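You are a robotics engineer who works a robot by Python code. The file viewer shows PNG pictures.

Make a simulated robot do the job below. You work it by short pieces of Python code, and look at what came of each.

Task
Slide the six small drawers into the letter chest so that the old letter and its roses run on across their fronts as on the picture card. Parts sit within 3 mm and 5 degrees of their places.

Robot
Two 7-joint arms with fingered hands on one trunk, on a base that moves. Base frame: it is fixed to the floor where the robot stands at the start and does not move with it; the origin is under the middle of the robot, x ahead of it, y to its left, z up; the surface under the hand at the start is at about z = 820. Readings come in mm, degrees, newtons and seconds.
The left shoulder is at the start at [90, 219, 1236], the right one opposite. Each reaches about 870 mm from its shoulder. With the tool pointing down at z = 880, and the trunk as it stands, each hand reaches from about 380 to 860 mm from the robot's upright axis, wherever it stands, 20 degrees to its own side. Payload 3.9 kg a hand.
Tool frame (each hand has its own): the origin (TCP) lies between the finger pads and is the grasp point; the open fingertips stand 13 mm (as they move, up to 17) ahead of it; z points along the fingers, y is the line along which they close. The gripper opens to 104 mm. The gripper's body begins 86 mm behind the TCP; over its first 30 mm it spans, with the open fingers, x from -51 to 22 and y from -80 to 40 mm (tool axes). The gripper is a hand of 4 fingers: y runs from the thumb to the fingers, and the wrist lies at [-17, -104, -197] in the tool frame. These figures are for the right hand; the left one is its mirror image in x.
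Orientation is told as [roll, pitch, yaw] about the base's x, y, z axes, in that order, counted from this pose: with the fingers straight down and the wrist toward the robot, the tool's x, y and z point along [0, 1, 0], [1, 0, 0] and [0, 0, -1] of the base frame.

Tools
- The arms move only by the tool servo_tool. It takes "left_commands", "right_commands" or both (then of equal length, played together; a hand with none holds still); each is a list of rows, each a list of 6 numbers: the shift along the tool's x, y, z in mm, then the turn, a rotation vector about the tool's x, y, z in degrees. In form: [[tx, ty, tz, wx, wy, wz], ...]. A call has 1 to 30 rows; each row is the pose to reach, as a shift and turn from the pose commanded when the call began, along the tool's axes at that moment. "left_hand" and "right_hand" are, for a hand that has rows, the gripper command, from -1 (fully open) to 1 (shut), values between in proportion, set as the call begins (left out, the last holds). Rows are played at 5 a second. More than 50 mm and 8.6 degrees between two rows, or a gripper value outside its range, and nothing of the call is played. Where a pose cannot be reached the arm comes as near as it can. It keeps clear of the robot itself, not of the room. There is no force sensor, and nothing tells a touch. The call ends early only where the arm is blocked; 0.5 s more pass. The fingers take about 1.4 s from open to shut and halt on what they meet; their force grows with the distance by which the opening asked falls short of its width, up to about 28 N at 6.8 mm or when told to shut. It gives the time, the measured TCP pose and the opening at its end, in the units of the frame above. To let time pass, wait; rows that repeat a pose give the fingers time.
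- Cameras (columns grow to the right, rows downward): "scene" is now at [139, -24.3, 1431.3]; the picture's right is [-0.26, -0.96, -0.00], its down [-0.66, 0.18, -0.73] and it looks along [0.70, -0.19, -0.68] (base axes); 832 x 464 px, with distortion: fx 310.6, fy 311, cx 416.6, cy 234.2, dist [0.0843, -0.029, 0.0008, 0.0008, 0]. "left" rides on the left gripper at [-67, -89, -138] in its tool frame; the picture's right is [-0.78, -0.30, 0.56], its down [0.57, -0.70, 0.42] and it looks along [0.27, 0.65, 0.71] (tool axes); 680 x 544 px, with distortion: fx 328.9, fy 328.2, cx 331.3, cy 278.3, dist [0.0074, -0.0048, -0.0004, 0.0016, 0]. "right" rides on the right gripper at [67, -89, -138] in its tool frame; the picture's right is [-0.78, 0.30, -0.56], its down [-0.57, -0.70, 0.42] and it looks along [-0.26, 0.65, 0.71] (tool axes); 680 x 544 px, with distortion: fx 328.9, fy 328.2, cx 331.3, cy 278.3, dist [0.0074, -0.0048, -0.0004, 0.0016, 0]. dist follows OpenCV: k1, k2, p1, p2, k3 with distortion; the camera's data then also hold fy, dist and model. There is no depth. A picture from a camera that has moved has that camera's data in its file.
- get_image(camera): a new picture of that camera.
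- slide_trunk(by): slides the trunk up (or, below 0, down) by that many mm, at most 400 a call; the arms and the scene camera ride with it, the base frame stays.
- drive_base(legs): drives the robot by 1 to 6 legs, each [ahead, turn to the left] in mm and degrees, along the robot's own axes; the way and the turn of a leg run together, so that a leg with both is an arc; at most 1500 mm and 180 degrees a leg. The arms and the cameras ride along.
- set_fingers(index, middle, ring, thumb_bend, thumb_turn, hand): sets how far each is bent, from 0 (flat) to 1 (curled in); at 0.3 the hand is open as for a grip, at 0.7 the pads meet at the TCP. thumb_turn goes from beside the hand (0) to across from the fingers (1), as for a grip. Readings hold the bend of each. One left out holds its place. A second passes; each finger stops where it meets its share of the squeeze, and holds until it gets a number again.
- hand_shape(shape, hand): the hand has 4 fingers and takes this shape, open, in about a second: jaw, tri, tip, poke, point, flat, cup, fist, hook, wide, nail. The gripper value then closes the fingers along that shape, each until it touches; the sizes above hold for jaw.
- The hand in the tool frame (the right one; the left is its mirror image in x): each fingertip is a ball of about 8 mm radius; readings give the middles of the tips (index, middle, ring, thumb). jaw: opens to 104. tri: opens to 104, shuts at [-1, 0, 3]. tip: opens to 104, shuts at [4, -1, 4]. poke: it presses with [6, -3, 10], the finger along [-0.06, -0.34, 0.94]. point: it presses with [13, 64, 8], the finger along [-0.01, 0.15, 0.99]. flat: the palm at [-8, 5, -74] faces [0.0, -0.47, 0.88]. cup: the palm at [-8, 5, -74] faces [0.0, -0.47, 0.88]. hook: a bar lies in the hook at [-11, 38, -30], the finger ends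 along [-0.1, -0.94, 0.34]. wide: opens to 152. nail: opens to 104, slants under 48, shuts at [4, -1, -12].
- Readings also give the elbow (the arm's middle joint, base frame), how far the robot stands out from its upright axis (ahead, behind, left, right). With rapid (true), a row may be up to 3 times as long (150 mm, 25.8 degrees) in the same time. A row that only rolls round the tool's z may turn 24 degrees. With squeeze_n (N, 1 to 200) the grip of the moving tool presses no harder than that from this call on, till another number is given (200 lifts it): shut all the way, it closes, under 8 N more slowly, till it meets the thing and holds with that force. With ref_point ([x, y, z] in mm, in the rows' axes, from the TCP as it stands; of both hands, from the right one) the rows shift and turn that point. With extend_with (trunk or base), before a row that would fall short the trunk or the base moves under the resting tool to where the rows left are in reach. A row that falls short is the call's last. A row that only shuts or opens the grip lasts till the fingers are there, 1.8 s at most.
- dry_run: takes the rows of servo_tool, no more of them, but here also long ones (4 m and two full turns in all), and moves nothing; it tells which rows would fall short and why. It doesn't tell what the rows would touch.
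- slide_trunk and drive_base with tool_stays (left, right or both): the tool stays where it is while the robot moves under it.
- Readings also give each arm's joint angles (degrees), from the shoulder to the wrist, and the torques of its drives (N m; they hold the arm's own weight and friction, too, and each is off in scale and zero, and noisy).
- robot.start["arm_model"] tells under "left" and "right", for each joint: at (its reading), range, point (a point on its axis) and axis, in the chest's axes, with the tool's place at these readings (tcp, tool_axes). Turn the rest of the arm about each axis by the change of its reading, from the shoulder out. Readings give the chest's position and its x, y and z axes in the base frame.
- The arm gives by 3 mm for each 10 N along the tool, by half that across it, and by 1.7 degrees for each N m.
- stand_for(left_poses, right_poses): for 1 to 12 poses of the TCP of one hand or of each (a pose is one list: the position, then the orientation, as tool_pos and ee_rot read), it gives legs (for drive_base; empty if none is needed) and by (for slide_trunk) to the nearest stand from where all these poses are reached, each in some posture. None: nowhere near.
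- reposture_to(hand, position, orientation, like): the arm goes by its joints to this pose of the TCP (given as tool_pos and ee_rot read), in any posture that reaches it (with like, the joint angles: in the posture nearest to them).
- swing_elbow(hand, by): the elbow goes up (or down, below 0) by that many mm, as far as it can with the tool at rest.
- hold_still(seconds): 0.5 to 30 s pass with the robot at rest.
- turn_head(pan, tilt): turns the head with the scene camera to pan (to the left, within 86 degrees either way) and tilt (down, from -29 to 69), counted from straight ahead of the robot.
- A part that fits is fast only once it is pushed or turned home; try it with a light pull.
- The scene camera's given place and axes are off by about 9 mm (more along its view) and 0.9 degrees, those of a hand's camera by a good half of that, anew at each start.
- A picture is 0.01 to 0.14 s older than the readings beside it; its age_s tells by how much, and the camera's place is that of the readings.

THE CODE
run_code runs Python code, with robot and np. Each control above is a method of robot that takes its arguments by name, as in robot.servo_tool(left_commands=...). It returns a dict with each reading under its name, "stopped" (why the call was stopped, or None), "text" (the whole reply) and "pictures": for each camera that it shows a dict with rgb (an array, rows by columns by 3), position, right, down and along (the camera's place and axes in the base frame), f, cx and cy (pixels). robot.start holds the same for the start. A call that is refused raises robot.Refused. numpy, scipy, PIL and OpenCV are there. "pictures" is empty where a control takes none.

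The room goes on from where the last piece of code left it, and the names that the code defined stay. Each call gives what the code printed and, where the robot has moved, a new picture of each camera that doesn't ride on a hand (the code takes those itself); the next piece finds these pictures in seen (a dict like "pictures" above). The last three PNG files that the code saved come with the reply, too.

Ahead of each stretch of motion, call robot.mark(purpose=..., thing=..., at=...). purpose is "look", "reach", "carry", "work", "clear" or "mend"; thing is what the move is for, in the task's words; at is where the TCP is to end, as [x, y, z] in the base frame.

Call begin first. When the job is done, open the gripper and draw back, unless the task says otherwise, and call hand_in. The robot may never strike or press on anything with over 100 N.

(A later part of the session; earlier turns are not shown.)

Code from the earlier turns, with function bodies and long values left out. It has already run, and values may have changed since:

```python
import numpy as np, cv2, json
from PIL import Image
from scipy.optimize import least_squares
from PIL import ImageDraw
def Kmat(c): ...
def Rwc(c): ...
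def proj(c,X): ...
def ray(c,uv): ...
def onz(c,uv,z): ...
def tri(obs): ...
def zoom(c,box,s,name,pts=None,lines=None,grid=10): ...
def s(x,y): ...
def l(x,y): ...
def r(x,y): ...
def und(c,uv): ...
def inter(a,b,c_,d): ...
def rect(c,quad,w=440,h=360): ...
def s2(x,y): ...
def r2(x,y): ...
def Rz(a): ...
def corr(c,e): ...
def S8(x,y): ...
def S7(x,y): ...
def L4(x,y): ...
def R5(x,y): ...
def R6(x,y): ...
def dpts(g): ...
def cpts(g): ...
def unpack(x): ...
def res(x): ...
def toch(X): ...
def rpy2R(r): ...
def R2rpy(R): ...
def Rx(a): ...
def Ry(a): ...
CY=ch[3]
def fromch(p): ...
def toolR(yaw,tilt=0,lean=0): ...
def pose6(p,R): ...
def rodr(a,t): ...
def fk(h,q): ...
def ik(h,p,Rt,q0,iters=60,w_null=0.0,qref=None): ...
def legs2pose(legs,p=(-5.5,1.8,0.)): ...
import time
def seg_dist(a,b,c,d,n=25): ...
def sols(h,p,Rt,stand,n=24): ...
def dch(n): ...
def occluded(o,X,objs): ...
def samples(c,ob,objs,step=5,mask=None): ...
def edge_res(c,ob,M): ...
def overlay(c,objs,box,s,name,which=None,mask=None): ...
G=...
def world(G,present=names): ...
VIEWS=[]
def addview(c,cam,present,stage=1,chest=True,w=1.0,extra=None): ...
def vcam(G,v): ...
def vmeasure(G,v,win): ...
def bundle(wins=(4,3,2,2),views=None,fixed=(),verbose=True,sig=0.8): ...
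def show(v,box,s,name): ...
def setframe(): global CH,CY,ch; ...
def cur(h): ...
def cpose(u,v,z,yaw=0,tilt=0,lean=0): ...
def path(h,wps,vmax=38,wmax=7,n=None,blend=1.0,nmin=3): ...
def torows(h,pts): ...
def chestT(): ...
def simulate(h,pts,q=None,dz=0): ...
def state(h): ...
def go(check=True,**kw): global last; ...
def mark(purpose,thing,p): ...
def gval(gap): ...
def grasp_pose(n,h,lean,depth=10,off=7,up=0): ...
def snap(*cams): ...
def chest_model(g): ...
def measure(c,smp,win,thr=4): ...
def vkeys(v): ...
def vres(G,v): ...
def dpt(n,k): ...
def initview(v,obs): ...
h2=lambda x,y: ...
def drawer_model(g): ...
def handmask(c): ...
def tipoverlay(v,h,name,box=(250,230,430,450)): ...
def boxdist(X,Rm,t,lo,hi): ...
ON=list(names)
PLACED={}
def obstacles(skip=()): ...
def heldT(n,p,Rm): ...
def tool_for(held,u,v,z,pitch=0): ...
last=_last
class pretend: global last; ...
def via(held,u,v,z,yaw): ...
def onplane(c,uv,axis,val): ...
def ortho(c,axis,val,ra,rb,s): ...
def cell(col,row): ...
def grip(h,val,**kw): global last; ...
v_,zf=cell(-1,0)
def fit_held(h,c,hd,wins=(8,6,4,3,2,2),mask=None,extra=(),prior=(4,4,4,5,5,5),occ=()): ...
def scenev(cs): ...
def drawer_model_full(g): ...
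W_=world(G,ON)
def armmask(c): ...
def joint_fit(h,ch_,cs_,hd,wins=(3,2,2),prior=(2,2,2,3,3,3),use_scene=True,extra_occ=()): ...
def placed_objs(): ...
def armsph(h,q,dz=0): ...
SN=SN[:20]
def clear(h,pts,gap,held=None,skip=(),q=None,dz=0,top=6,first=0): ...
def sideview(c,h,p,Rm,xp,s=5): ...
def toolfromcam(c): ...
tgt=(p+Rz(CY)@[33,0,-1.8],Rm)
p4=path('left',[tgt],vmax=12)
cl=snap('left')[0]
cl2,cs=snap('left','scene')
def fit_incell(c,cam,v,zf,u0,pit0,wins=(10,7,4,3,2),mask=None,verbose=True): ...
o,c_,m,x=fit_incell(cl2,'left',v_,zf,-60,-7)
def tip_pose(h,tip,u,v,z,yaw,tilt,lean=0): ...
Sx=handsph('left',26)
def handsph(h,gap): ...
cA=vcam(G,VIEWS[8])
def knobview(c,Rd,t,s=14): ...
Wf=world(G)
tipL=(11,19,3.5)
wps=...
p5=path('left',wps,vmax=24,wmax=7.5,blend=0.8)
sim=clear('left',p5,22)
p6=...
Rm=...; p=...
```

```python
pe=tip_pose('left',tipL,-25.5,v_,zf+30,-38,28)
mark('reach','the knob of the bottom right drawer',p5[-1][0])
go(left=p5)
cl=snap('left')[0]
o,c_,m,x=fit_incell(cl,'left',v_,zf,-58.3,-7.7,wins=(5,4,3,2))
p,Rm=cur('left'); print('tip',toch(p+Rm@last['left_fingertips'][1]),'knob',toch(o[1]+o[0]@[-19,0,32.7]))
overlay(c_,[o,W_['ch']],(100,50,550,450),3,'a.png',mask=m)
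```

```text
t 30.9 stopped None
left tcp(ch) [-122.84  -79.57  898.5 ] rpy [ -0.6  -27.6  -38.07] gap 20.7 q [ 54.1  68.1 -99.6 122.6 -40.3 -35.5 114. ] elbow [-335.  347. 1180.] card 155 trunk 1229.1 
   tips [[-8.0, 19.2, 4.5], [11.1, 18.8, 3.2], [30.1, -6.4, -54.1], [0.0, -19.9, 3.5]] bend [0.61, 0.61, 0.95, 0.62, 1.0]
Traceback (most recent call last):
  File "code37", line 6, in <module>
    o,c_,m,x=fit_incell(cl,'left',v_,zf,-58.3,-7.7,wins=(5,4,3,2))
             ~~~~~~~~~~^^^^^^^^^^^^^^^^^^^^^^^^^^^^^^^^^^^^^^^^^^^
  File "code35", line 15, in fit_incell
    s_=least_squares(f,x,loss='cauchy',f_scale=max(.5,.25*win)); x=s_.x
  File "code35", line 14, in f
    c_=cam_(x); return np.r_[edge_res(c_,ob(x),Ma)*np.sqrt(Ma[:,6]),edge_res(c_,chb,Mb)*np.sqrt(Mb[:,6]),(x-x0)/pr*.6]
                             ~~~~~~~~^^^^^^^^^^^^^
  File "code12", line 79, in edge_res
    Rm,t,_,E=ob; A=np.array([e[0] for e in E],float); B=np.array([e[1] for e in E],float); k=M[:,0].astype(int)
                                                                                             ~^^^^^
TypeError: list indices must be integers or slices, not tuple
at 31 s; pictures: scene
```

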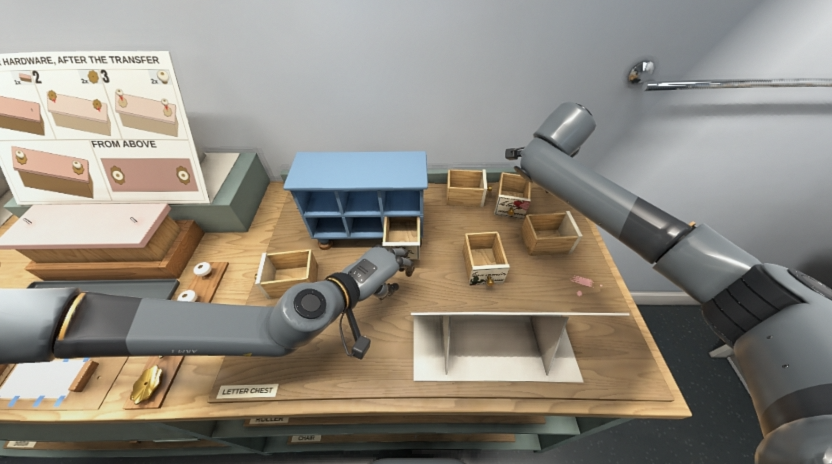

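```python
cs=snap('scene')[0]
o,c_,m,x=fit_incell(cs,'scene',v_,zf,-58.3,-7.7,wins=(3,2,2))
p,Rm=cur('left'); print('tip',toch(p+Rm@last['left_fingertips'][1]),'knob',toch(o[1]+o[0]@[-19,0,32.7]))
overlay(c_,[o,W_['ch']],(330,170,470,310),8,'a.png',mask=m); zoom(cl,(0,0,680,544),1.5,'b.png',grid=50)
```

```text
u,pitch,dv,dz [-59.42  -9.14   0.06   0.  ] cam [ 0.33 -0.29 -0.54  0.01 -0.   -0.13] 33 112 0.11
tip [[-101.69  -82.08  904.27]] knob [[-82.61 -83.78 903.97]]
at 31 s; pictures: a.png, b.png
```

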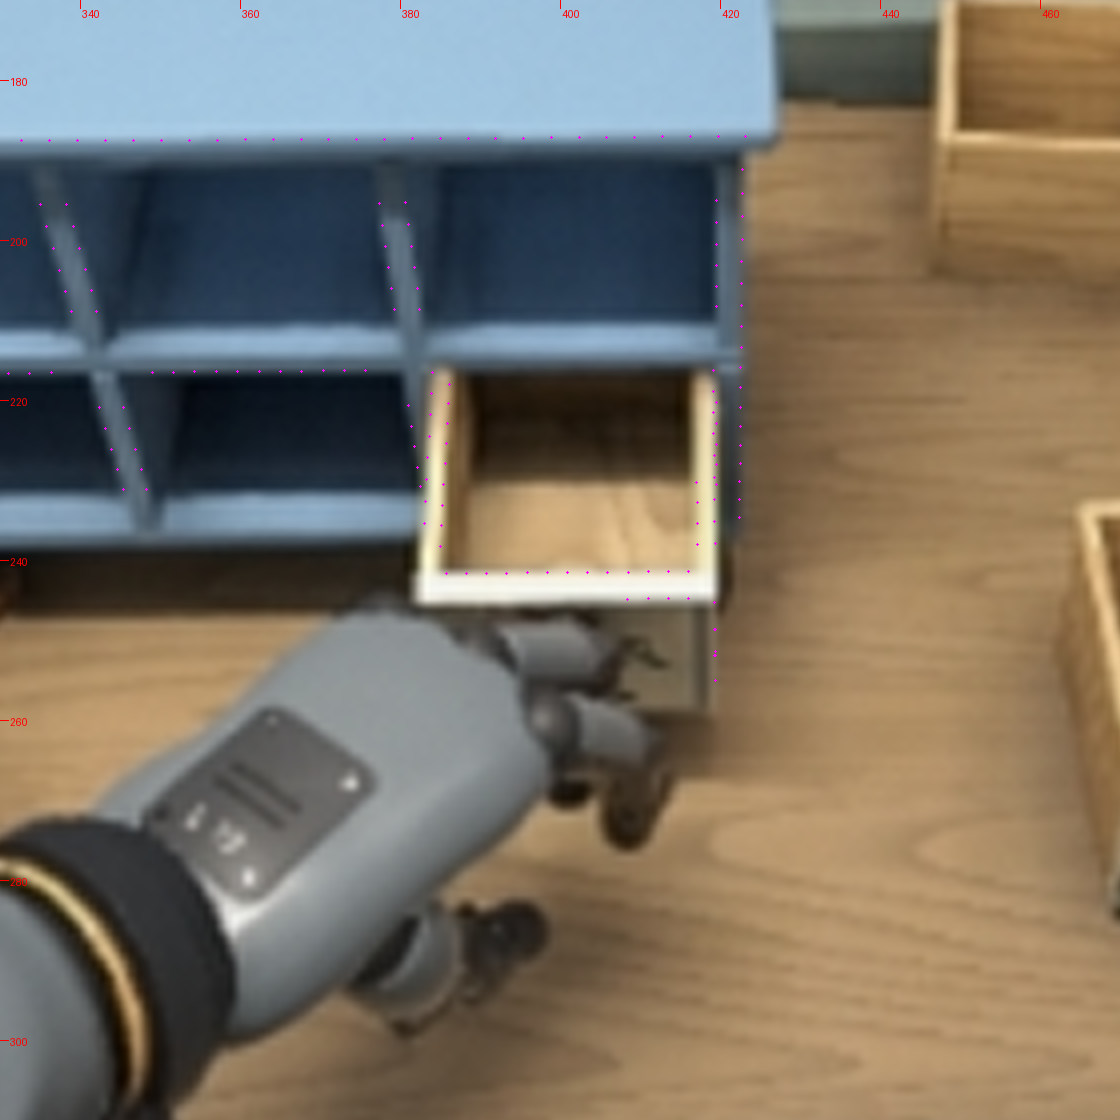

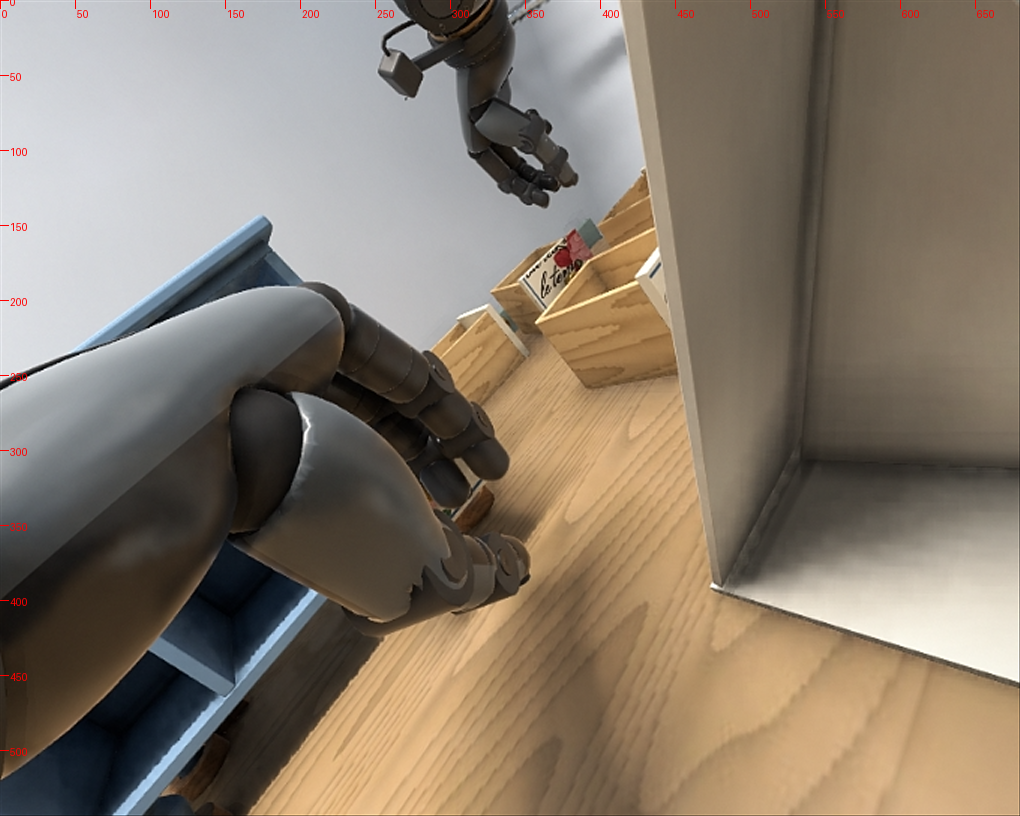

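```python
mark('work','the bottom right drawer: push it home',pe[0])
p6=path('left',[tip_pose('left',tipL,-68,v_,zf+26,-38,28),tip_pose('left',tipL,-55,v_,zf+30,-38,28),pe],vmax=12)
go(left=p6)
p,Rm=cur('left'); print('tip',toch(p+Rm@last['left_fingertips'][1]), last['left_joint torques'])
cl,cs=snap('left','scene')
zoom(cs,(330,170,470,310),8,'a.png'); zoom(cl,(100,50,550,450),3,'b.png',grid=50)
```

```text
t 33.1 stopped None
left tcp(ch) [-48.42 -82.77 910.9 ] rpy [  0.2  -28.6  -38.07] gap 22.6 q [ 59.   64.  -96.4 111.7 -36.7 -28.  116.7] elbow [-312.  328. 1183.] card 169 trunk 1227.4 
   tips [[-8.2, 18.1, 4.0], [11.4, 17.1, 3.5], [30.1, -6.4, -54.1], [0.0, -19.9, 3.5]] bend [0.62, 0.64, 0.95, 0.62, 1.0]
tip [[-28.26 -84.07 916.05]] [16.99, 4.25, 8.65, 0.39, 0.13, -1.23, 0.12]
at 33 s; pictures: scene, a.png, b.png
```

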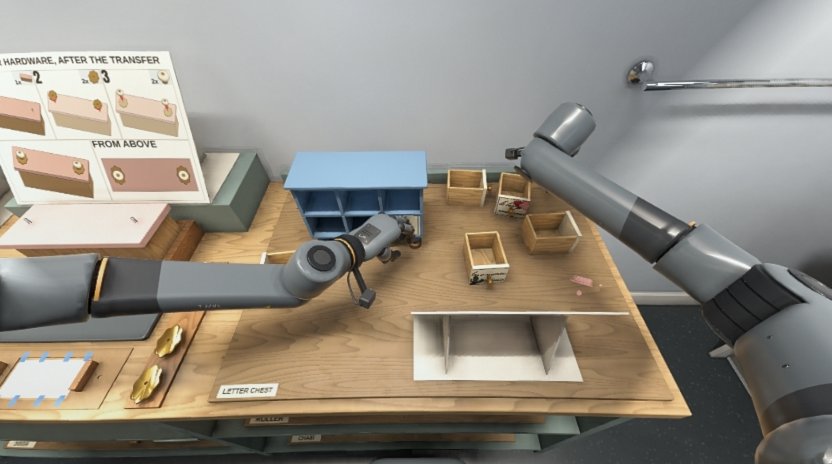

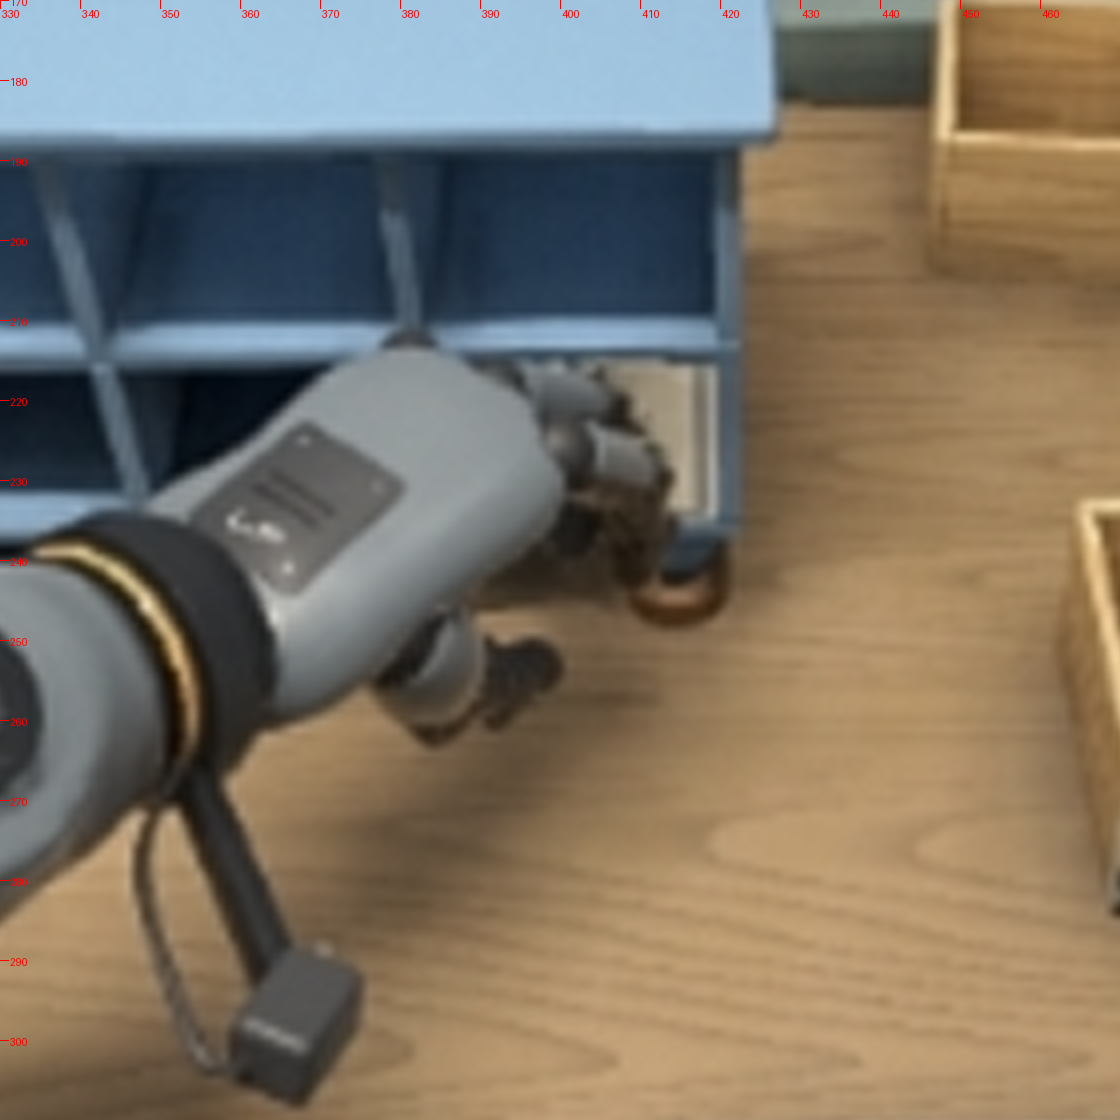

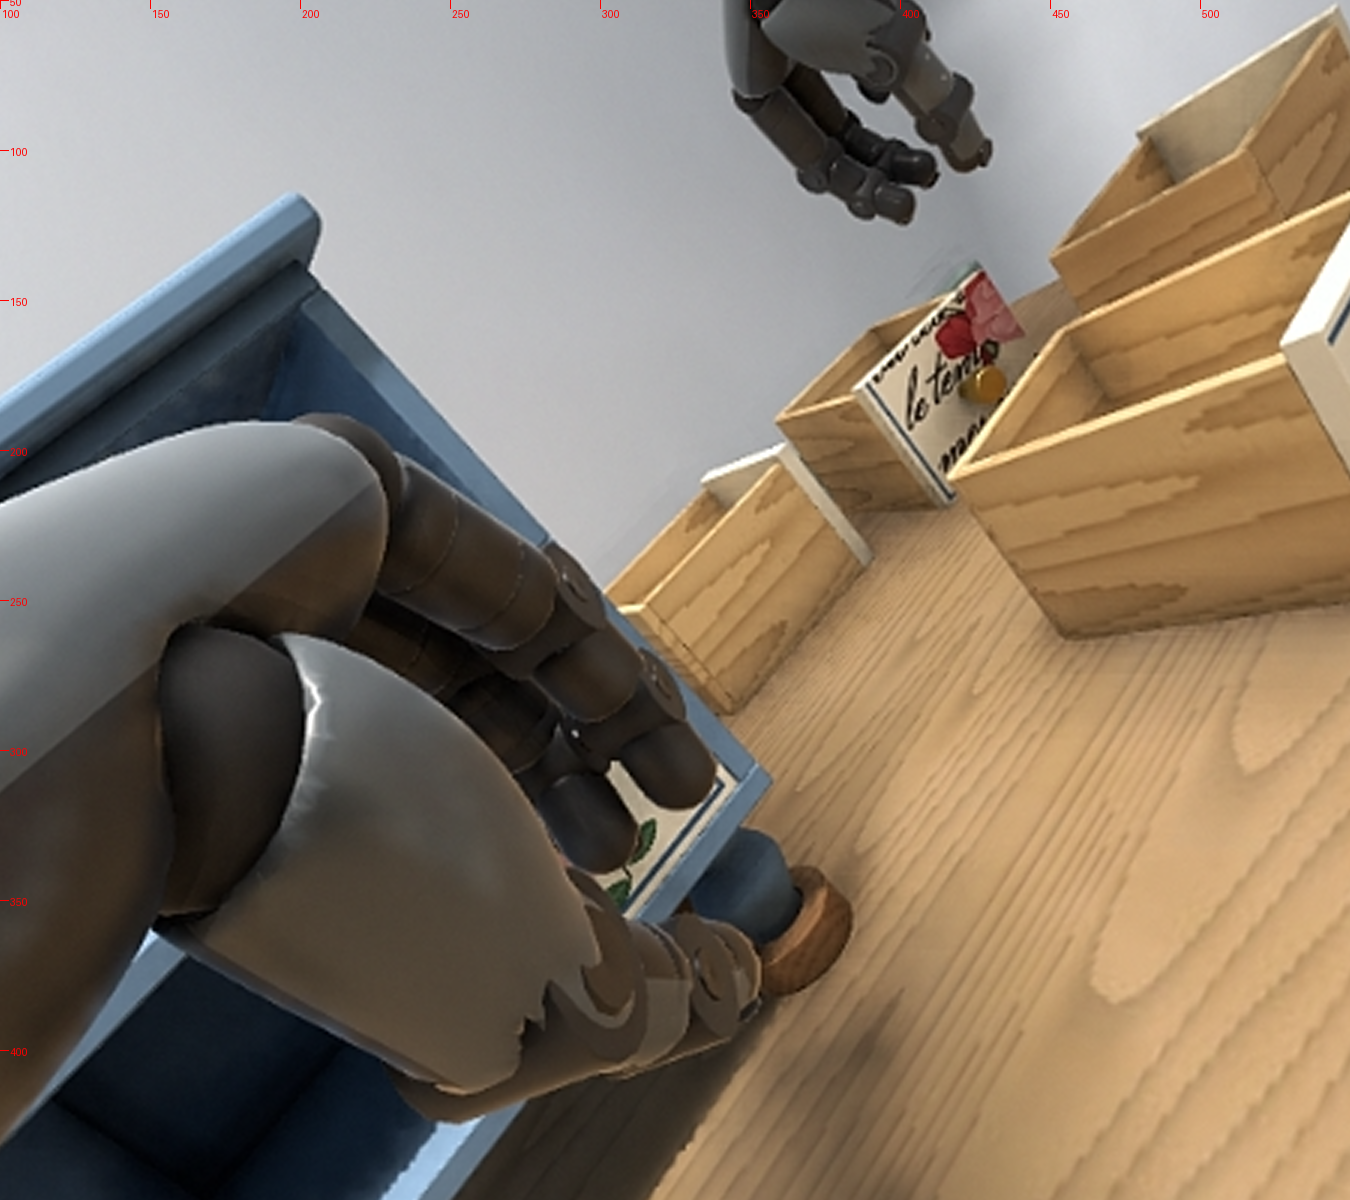

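```python
PLACED['B']=cell(-1,0)
pg,Rg=grasp_pose('A','left',14,depth=12,off=7)
p,Rm=cur('left')
pts=path('left',[(p+Rz(CY)@[-35,5,12],Rm),cpose(-98,70,965,-62,8,-6),(pg+[0,0,62]+Rz(CY)@[0,-30,0],Rg),(pg+[0,0,40],Rg)],vmax=34,blend=1.0); print(len(pts))
sim=clear('left',pts,30,first=1)
for s_ in sim[::2]: print(np.round(s_[0]),np.round(s_[2][3]))
mark('reach','the top right drawer (postmark)',pg)
go(left=pts,left_hand=gval(30))
cl,cs=snap('left','scene')
def refit_drawer(n,h,c,wins=(8,5,3,2)):
    """planar pose of a loose drawer as the hand camera sees it now"""
    cc=corr(c,G['e_'+h]); cc['f32']=c['rgb'].astype(np.float32); mask=handmask(c); dm=drawer_model(G['dg']); x0=np.r_[G['d'+n],0]; x=x0.copy()
    ob=lambda x:(Rz(x[2]),np.r_[x[:2],G['zt'][0]+x[3]],*dm)
    for win in wins:
        o=ob(x); M=measure(cc,samples(cc,o,[o],step=4,mask=mask),win)
        s_=least_squares(lambda x:np.r_[(edge_res(cc,ob(x),M)-G['b_'+h][0]*M[:,7])*np.sqrt(M[:,6]),(x-x0)/[5,5,5,1]*.6],x,loss='cauchy',f_scale=max(.5,.3*win)); x=s_.x
    print(n,'shift(ch)',np.r_[x[:2]-x0[:2],x[3]]@Rz(CY),'yaw',round(x[2]-x0[2],2),len(M),np.median(np.abs(s_.fun)).round(2))
    return x,ob(x),cc,mask
x,o,cc,m=refit_drawer('A','left',cl)
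overlay(cc,[o],(150,100,600,500),2.5,'a.png',mask=m); zoom(cs,(270,130,450,270),8,'b.png')
```

```text
13
left sim: max err 0.0 min card 166 end q [  76.   97. -112.  103.  -26.   36.   65.] elbow [-426.  386. 1298.] wrist [-141.  306. 1120.]
   clear: [(15, 'A', 'i0', 12), (19, 'Bknob', 'm0', 1), (34, 'chest', 'm2', 1), (43, 'Aknob', 't0', 12), (45, 'chesttop', 'r2', 5), (51, 'card', 'cam', 1)]
[ 59.  65. -97. 114. -36. -29. 116.] [-315.  331. 1187.]
[  62.   74. -100.  121.  -35.  -24.  113.] [-340.  354. 1220.]
[  73.   86. -106.  122.  -31.   -5.  106.] [-373.  371. 1273.]
[  86.   92. -117.  118.  -32.   13.  101.] [-398.  375. 1308.]
[  83.   96. -114.  112.  -32.   27.   86.] [-417.  382. 1306.]
[  79.   98. -112.  106.  -29.   35.   70.] [-425.  385. 1302.]
[  76.   97. -112.  103.  -26.   36.   65.] [-426.  386. 1298.]
t 36.7 stopped None
left tcp(ch) [-96.6  206.43 923.2 ] rpy [ 14.     0.3  -82.67] gap 30.4 q [  75.3   97.5 -111.2  103.2  -26.8   35.8   65.3] elbow [-426.  387. 1296.] card 388 trunk 1226.0 
   tips [[-9.1, 22.1, 4.0], [10.4, 23.7, 4.3], [30.1, -6.4, -54.1], [0.4, -24.1, 3.1]] bend [0.59, 0.59, 0.95, 0.58, 1.0]
A shift(ch) [ 0.17  0.21 -0.78] yaw 0.05 161 0.24
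at 37 s; pictures: scene, a.png, b.png
```

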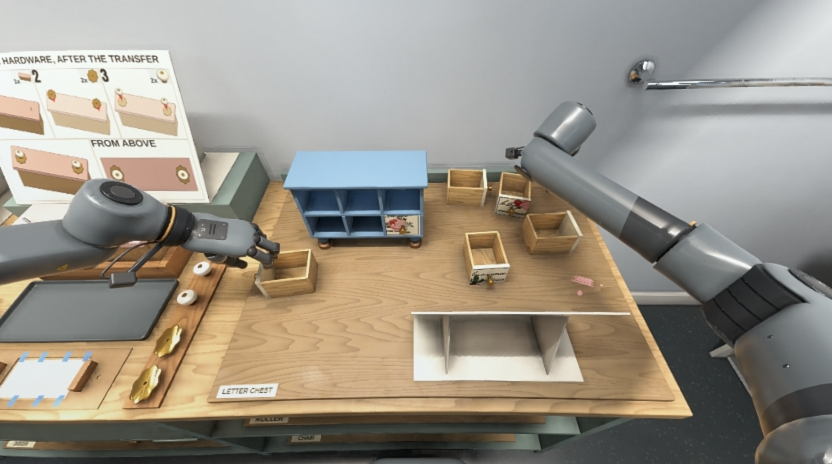

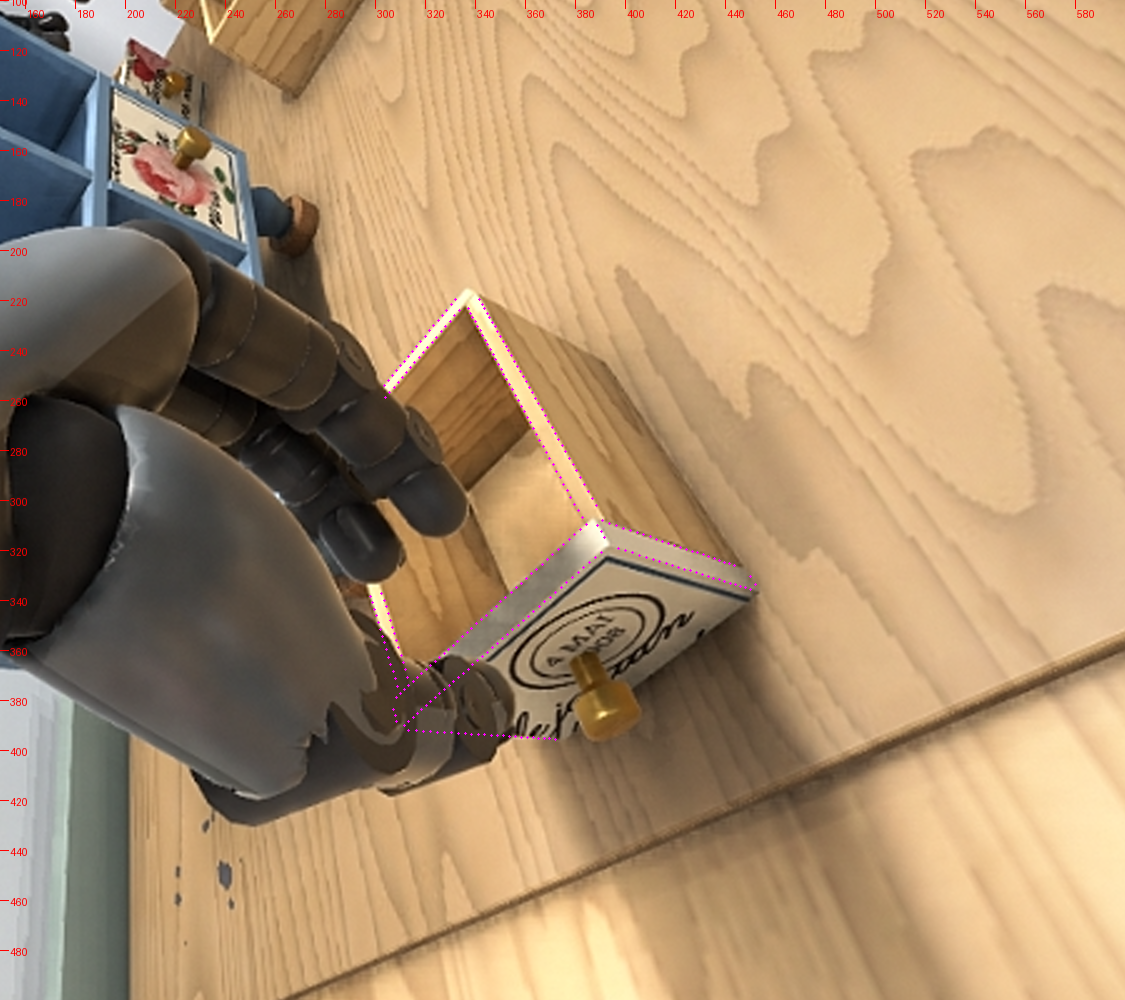

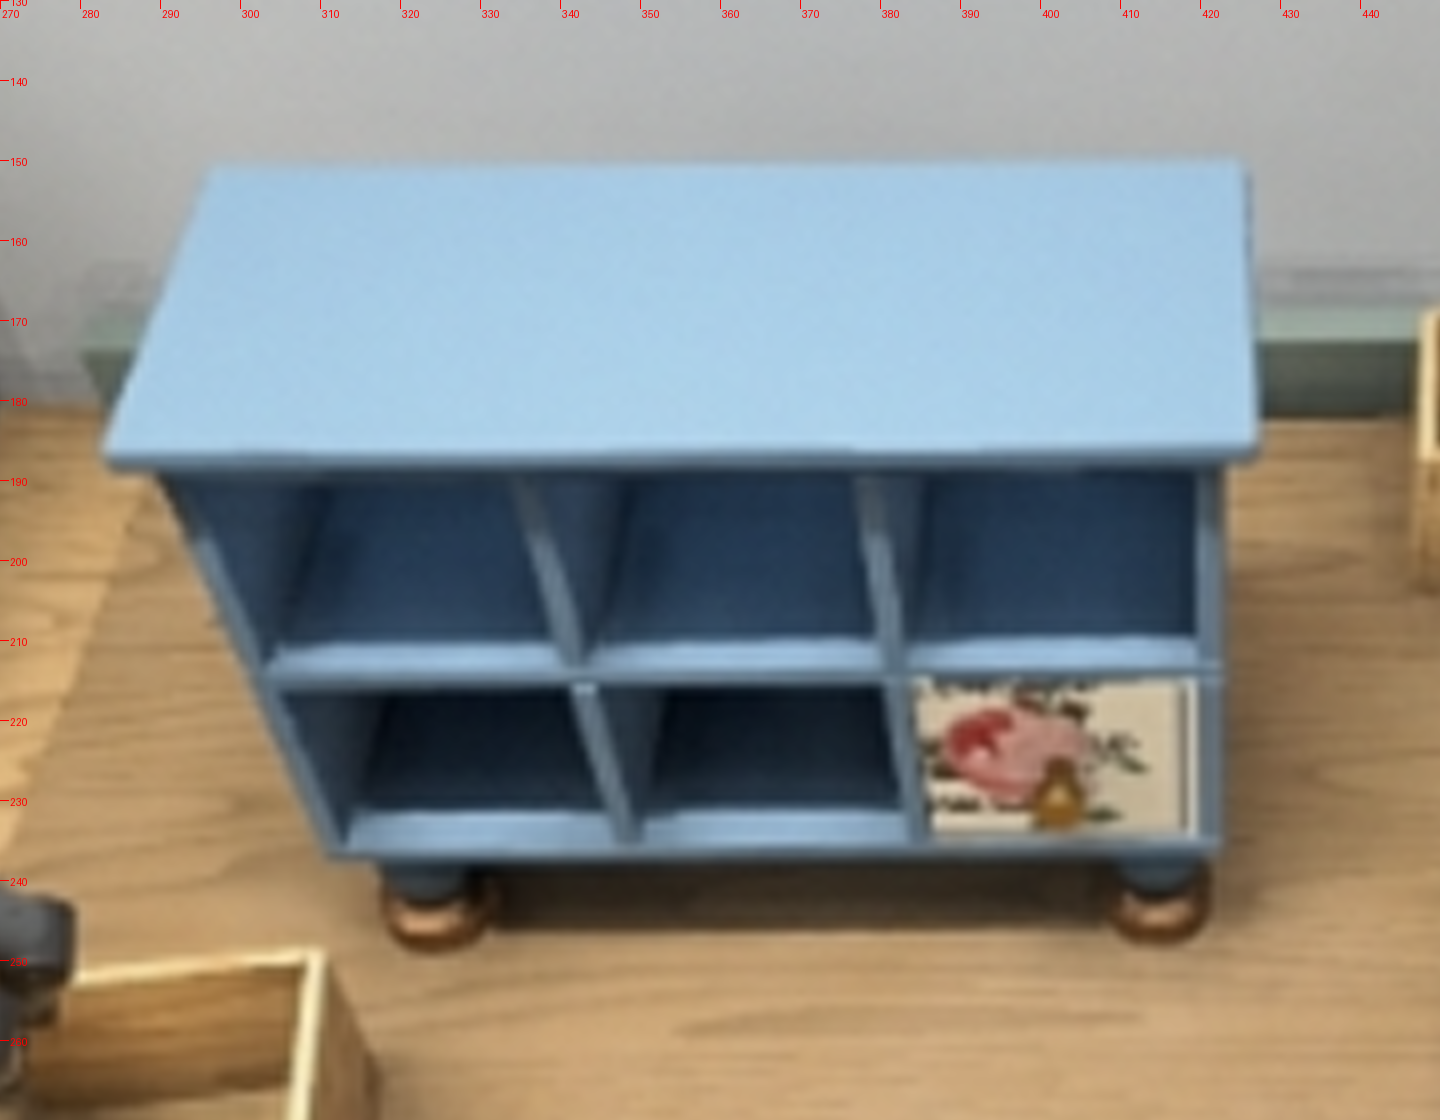

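```python
pg,Rg=grasp_pose('A','left',14,depth=12.5,off=7)
p1=path('left',[(pg,Rg)],vmax=18,nmin=5); sim=clear('left',p1,30,skip=('A',))
hd=heldT('A',pg,Rg); v_,zf=cell(-1,1)
def sagged(hd,pit=3.8,yaw=0):
    piv=np.array([4,0,52.]); Rd=hd[0]@Rz(yaw)@Ry(pit); return Rd,hd[1]+hd[0]@(piv-[0,0,2])-Rd@piv
hs=sagged(hd)
with pretend('left',pg,Rg):
    p2=path('left',[(pg+[0,0,45],Rg),via(hs,-118,150,935,-55),via(hs,-130,10,962,-12),via(hs,-126,-65,zf+3,0),via(hs,-114,v_,zf+3,0)],blend=1.0)
print(len(p2)); sim2=clear('left',p2,8,held=hs,skip=('A',),q=sim[-1][0],first=1,top=8)
for s_ in sim2: print(np.round(s_[0]),np.round(s_[2][3]),round(s_[1],1))
print(robot.dry_run(left_commands=torows('left',p1+p2))['text'])
```

```text
left sim: max err 0.0 min card 387 end q [  70.   94. -111.  101.  -22.   32.   58.] elbow [-411.  386. 1280.] wrist [-141.  306. 1079.]
   clear: [(39, 'table', 'i0', 4), (76, 'chesttop', 'r2', 0), (78, 'chest', 'r2', 0), (101, 'pink', 'fore', 4), (171, 'green', 'r0', 4), (187, 'ncard', 'palm2', 4)]
16
left sim: max err 120.0 min card 179 end q [ 142.   30. -132.  132.   68.  -52.  126.] elbow [-311.   83. 1477.] wrist [-227. -122. 1203.]
   clear: [(11, 'chesttop', 'DRAWER', 15), (14, 'chest', 'DRAWER', 15), (25, 'table', 'DRAWER', 1), (36, 'Bknob', 'DRAWER', 14), (54, 'chesttop', 'm2', 15), (61, 'chest', 'm2', 15), (72, 'table', 'i0', 1), (85, 'card', 'cam', 12)]
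[  72.   95. -111.  102.  -23.   33.   60.] [-415.  386. 1285.] 0.0
[  75.   97. -111.  104.  -26.   34.   65.] [-425.  387. 1294.] 0.0
[  78.  101. -112.  109.  -30.   32.   73.] [-441.  389. 1304.] 0.0
[  81.  104. -113.  114.  -36.   26.   85.] [-456.  390. 1310.] 0.0
[  84.  107. -113.  119.  -46.   22.  102.] [-467.  390. 1315.] 0.0
[  88.  108. -113.  123.  -64.   20.  127.] [-473.  389. 1319.] 0.0
[  93.  107. -111.  126.  -87.   22.  161.] [-465.  387. 1323.] 0.0
[ 124.  103. -144.  124.  -81.   18.  161.] [-452.  379. 1343.] 25.1
[ 123.   99. -144.  123.  -74.   16.  161.] [-438.  374. 1350.] 50.4
[ 122.   95. -144.  122.  -67.   13.  161.] [-419.  366. 1359.] 74.8
[ 122.   90. -144.  121.  -58.   10.  161.] [-398.  354. 1368.] 98.1
[ 122.   82. -144.  120.  -48.    7.  161.] [-370.  334. 1381.] 120.0
[ 143.   43. -144.  143.   48.  -49.  126.] [-325.  149. 1485.] 0.0
[ 143.   35. -136.  138.   61.  -51.  127.] [-317.  108. 1484.] 0.0
[ 142.   31. -133.  134.   67.  -52.  126.] [-313.   88. 1480.] 0.0
[ 142.   30. -132.  132.   68.  -52.  126.] [-311.   83. 1477.] 0.0
left hand would fall short: row 16, 17, 18, 19, 20, 21 (row 16: joint 5, 7 at its end (1 is at the shoulder); short by 5.0 mm and 1.0 degrees; another posture of the arm reaches the last pose; with extend_with the robot looks for a place from which the rows are in reach)
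left fingertips at the last pose, as now bent (base frame): [[579.0, -186.0, 1013.0], [586.0, -168.0, 1018.0], [556.0, -151.0, 1076.0], [539.0, -161.0, 1013.0]]
at 37 s; pictures: scene
```

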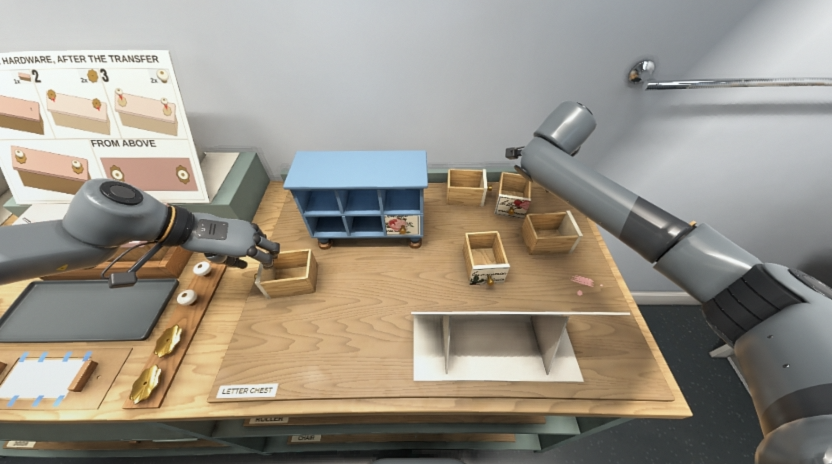

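```python
import itertools, io, contextlib
def quiet(f,*a,**k):
    with contextlib.redirect_stdout(io.StringIO()): return f(*a,**k)
def via2(held,u,v,z,yaw,pit=0,roll=0):
    Rm=Rz(CY+yaw)@Ry(pit)@Rx(roll)@held[0].T; return fromch([u,v,z])-Rm@held[1],Rm
res_=[]; t0=time.time()
for (v1,y1),z1,pit,roll in itertools.product([(70,-62),(100,-62),(70,-50),(40,-55)],(905,935,962),(0,-6),(0,-7)):
    with pretend('left',pg,Rg):
        p2=path('left',[(pg+[0,0,40],Rg),via2(hs,-112,v1,z1,y1,pit,roll),via(hs,-132,-45,zf+3,-15),via(hs,-114,v_,zf+3,0)],blend=1.0)
    s_=quiet(simulate,'left',p2,sim[-1][0]); Q=np.array([a[0] for a in s_])
    res_.append((round(max(a[1] for a in s_),1),round(np.abs(np.diff(Q,axis=0)).max()),v1,y1,z1,pit,roll,np.round(Q[-1]),len(p2)))
res_.sort(key=lambda a:(a[0]>1,a[1]))
for a in res_[:12]: print(a)
print(time.time()-t0)
```

```text
(np.float64(0.0), 38, 40, -55, 905, -6, 0, array([ 136.,   35., -128.,  133.,   66.,  -59.,  123.]), 16)
(np.float64(177.7), 23, 40, -55, 962, 0, -7, array([ 103.,   73., -122.,  111.,  -47.,   10.,  172.]), 17)
(np.float64(178.6), 27, 70, -62, 962, 0, -7, array([ 101.,   74., -122.,  113.,  -46.,    6.,  170.]), 17)
(np.float64(179.0), 27, 70, -50, 962, 0, -7, array([ 101.,   74., -120.,  112.,  -48.,    9.,  171.]), 16)
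(np.float64(177.6), 30, 100, -62, 962, 0, 0, array([ 100.,   75., -124.,  116.,  -41.,   -2.,  166.]), 16)
(np.float64(167.6), 31, 40, -55, 935, 0, -7, array([ 109.,   68., -133.,  116.,  -32.,   -7.,  166.]), 16)
(np.float64(171.6), 34, 40, -55, 935, 0, 0, array([ 109.,   69., -128.,  111.,  -42.,    8.,  172.]), 16)
(np.float64(179.0), 35, 70, -62, 962, -6, -7, array([  98.,   76., -122.,  116.,  -42.,   -1.,  166.]), 17)
(np.float64(168.8), 37, 100, -62, 905, 0, 0, array([ 111.,   67., -131.,  112.,  -37.,    4.,  170.]), 16)
(np.float64(177.1), 37, 100, -62, 935, -6, -7, array([ 103.,   73., -124.,  113.,  -44.,    5.,  169.]), 16)
(np.float64(66.5), 39, 100, -62, 905, -6, -7, array([ 136.,   34., -128.,  133.,   66.,  -58.,  123.]), 16)
(np.float64(21.4), 70, 40, -55, 935, -6, 0, array([ 141.,   31., -131.,  133.,   68.,  -54.,  125.]), 16)
10.701776504516602
at 37 s; pictures: none, as the robot has not moved
```

```python
res_=[]; t0=time.time()
def mk(a):
    v1,y1,z1,pit,roll,pit2=a
    with pretend('left',pg,Rg):
        return path('left',[(pg+[0,0,30],Rg),via2(hs,-112,v1,z1,y1,pit,roll),via2(hs,-128,-45,zf-15,-30,pit2,0),via(hs,-126,-80,zf+3,-3),via(hs,-114,v_,zf+3,0)],blend=1.0,vmax=32,wmax=6.5)
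for a in itertools.product((40,80),(-62,-70),(885,910),(-6,-12),(0,-7),(-4,-10)):
    p2=mk(a)
    s_=quiet(simulate,'left',p2,sim[-1][0]); Q=np.array([b[0] for b in s_])
    res_.append((round(max(b[1] for b in s_),1),round(np.abs(np.diff(Q,axis=0)).max()),a,np.round(Q[-1]),len(p2),round(Q[:,6].max())))
res_.sort(key=lambda a:(a[0]>1,a[1]))
for a in res_[:8]:
    print(a); print('   ',robot.dry_run(left_commands=torows('left',p1+mk(a[2])))['text'].split('\n')[0])
print(time.time()-t0)
p2=mk(res_[0][2]); sim2=clear('left',p2,8,held=hs,skip=('A',),q=sim[-1][0],first=1,top=8)
for s_ in sim2: print(np.round(s_[0]),np.round(s_[2][3]),round(s_[1],1))
```

```text
(np.float64(0.0), 15, (80, -70, 885, -6, 0, -4), array([ 128.,   39., -122.,  133.,   63.,  -66.,  120.]), 18, 120)
    every row is in reach
(np.float64(0.0), 16, (40, -62, 910, -12, -7, -4), array([ 130.,   38., -124.,  133.,   64.,  -65.,  120.]), 19, 120)
    every row is in reach
(np.float64(0.0), 16, (40, -70, 910, -12, -7, -4), array([ 126.,   40., -121.,  133.,   63.,  -68.,  119.]), 20, 119)
    every row is in reach
(np.float64(0.0), 17, (40, -70, 885, -6, -7, -4), array([ 132.,   37., -125.,  133.,   65.,  -63.,  121.]), 20, 121)
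    every row is in reach
(np.float64(0.0), 18, (40, -70, 910, -12, 0, -4), array([ 136.,   34., -128.,  133.,   66.,  -58.,  123.]), 20, 124)
    every row is in reach
(np.float64(0.0), 19, (40, -70, 885, -12, -7, -4), array([ 136.,   35., -128.,  133.,   66.,  -59.,  123.]), 20, 123)
    every row is in reach
(np.float64(0.0), 20, (80, -70, 885, -12, -7, -4), array([ 132.,   37., -125.,  133.,   65.,  -63.,  121.]), 18, 121)
    every row is in reach
(np.float64(0.0), 21, (40, -62, 885, -6, 0, -4), array([ 129.,   39., -123.,  133.,   64.,  -65.,  120.]), 18, 120)
    every row is in reach
12.970081090927124
left sim: max err 0.0 min card 170 end q [ 128.   39. -122.  133.   63.  -66.  120.] elbow [-272.  140. 1435.] wrist [-227. -122. 1203.]
   clear: [(11, 'chesttop', 'DRAWER', 17), (14, 'chest', 'DRAWER', 17), (16, 'table', 'DRAWER', 1), (22, 'Bknob', 'DRAWER', 10), (54, 'chesttop', 'm2', 17), (61, 'chest', 'm2', 17), (63, 'table', 'i0', 1), (64, 'card', 'cam', 11)]
[  72.   95. -111.  102.  -23.   33.   60.] [-415.  386. 1284.] 0.0
[  73.   96. -111.  104.  -24.   33.   63.] [-421.  387. 1290.] 0.0
[  74.   98. -111.  109.  -25.   29.   67.] [-427.  388. 1294.] 0.0
[  74.   98. -111.  114.  -24.   23.   70.] [-428.  388. 1295.] 0.0
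[  74.   98. -111.  119.  -23.   16.   73.] [-427.  388. 1294.] 0.0
[  77.   97. -113.  123.  -25.    9.   79.] [-422.  386. 1295.] 0.0
[  91.   94. -127.  127.  -32.    0.   93.] [-406.  377. 1312.] 0.0
[ 106.   89. -142.  133.  -20.  -13.   90.] [-385.  361. 1337.] 0.0
[ 104.   86. -138.  139.   -5.  -26.   83.] [-369.  354. 1337.] 0.0
[ 107.   80. -136.  142.    1.  -37.   88.] [-345.  336. 1346.] 0.0
[ 112.   71. -137.  144.    8.  -46.   96.] [-317.  304. 1367.] 0.0
[ 123.   60. -141.  144.   16.  -50.  109.] [-298.  248. 1410.] 0.0
[ 125.   54. -136.  143.   27.  -55.  113.] [-289.  220. 1421.] 0.0
[ 127.   50. -132.  142.   37.  -59.  116.] [-283.  196. 1428.] 0.0
[ 128.   46. -128.  140.   48.  -62.  118.] [-280.  174. 1434.] 0.0
[ 128.   42. -125.  137.   57.  -65.  119.] [-277.  154. 1436.] 0.0
[ 128.   40. -123.  134.   62.  -66.  120.] [-274.  144. 1436.] 0.0
[ 128.   39. -122.  133.   63.  -66.  120.] [-272.  140. 1435.] 0.0
at 37 s; pictures: scene
```

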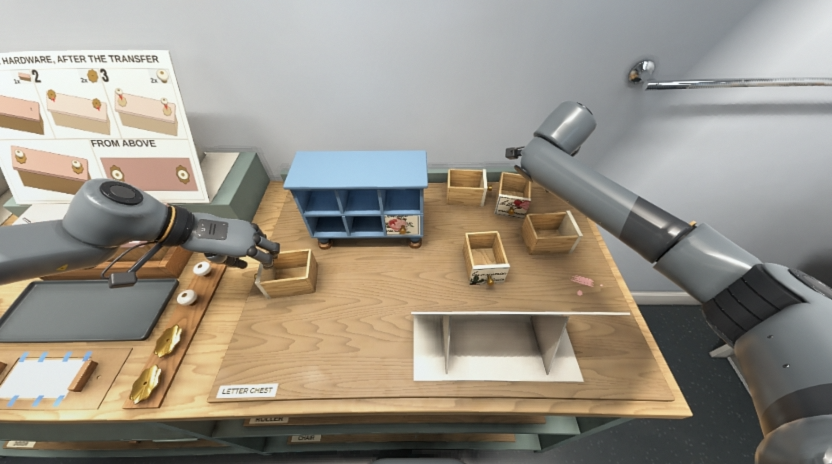

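```python
best=res_[0][2]
go(left=p1); print('err',(cur('left')[0]-pg)@Rz(CY))
grip('left',1)
pg,Rg=cur('left'); hd=heldT('A',pg,Rg); hs=sagged(hd); ON.remove('A')
mark('carry','the top right drawer (postmark)',tool_for(hs,-64,v_,zf+2)[0])
p2=mk(best); p2=p2+[p2[-1]]
go(left=p2); print('err',(cur('left')[0]-p2[-1][0])@Rz(CY))
cl,cs=snap('left','scene')
hd,o,cc,m=fit_held('left',cl,hs,wins=(12,9,6,4,3,2))
hd,o,cams,ms=joint_fit('left',cl,cs,hd); print('cell',v_,zf)
W_=world(G,ON)
overlay(cams[0],[o,W_['ch']],(150,80,550,450),3.5,'a.png',mask=ms[0])
```

```text
t 38.0 stopped None
left tcp(ch) [-96.98 204.13 886.8 ] rpy [ 13.9   -0.1  -83.17] gap 30.4 q [  69.8   93.3 -110.3  100.8  -22.    32.7   58.9] elbow [-410.  386. 1277.] card 387 trunk 1226.0 
   tips [[-9.1, 22.1, 4.0], [10.4, 23.7, 4.3], [30.1, -6.4, -54.1], [0.4, -24.1, 3.1]] bend [0.59, 0.59, 0.95, 0.58, 1.0]
err [ 0.03 -1.87  2.09]
t 40.1 None
left tcp(ch) [-97.06 204.32 887.3 ] rpy [ 13.9   -0.2  -83.17] gap 1.2 q [  69.9   93.4 -110.3  100.8  -22.    32.8   58.9] elbow [-410.  386. 1277.] card 387 trunk 1226.0 
   tips [[-7.1, 7.0, 4.7], [10.9, 8.3, 2.8], [30.4, -7.4, -60.0], [0.9, -11.1, 2.5]] bend [0.7, 0.7, 0.99, 0.68, 1.0]
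t 44.3 stopped None
left tcp(ch) [-107.23  -89.09 1015.6 ] rpy [14.1  -3.7  -0.17] gap 1.6 q [ 121.2   42.8 -117.2  132.5   60.8  -72.1  116.1] elbow [-257.  164. 1411.] card 181 trunk 1225.9 
   tips [[-7.1, 7.0, 4.7], [11.4, 7.5, 3.4], [29.9, -3.4, -64.6], [-0.2, -10.5, 2.2]] bend [0.7, 0.7, 1.0, 0.67, 1.0]
err [ 1.58  1.99 -2.73]
held change [-0.85  3.13 -1.15  0.23 -2.4  -0.09] +- [0.5  0.4  0.78 0.21 0.48 0.25] n [118] med 0.29
  drawer(ch) front-bottom [-111.41  -78.32  956.63] rear-bottom [-11.48 -78.34 960.3 ] roll,pitch,yaw [ 0.42 -2.1  -0.01]
held change [-0.69 -1.26  0.25 -0.17 -0.18 -0.09] cam [ 0.43 -0.39 -1.65  0.04  0.06 -0.08  0.07  0.2  -0.1  -0.    0.03 -0.05] {(0, 'held'): 118, (0, 'ch'): 119, (0, 'C'): 203, (0, 'D'): 135, (0, 'E'): 16, (1, 'ch'): 18, (1, 'C'): 49, (1, 'D'): 23, (1, 'E'): 22, (1, 'F'): 60} med 0.08
  drawer(ch) front-bottom [-111.95  -79.72  956.84] rear-bottom [-12.03 -79.9  960.81] roll,pitch,yaw [ 0.25 -2.28 -0.1 ]
cell -83.83273904688672 957.5853231016011
at 44 s; pictures: scene, a.png
```

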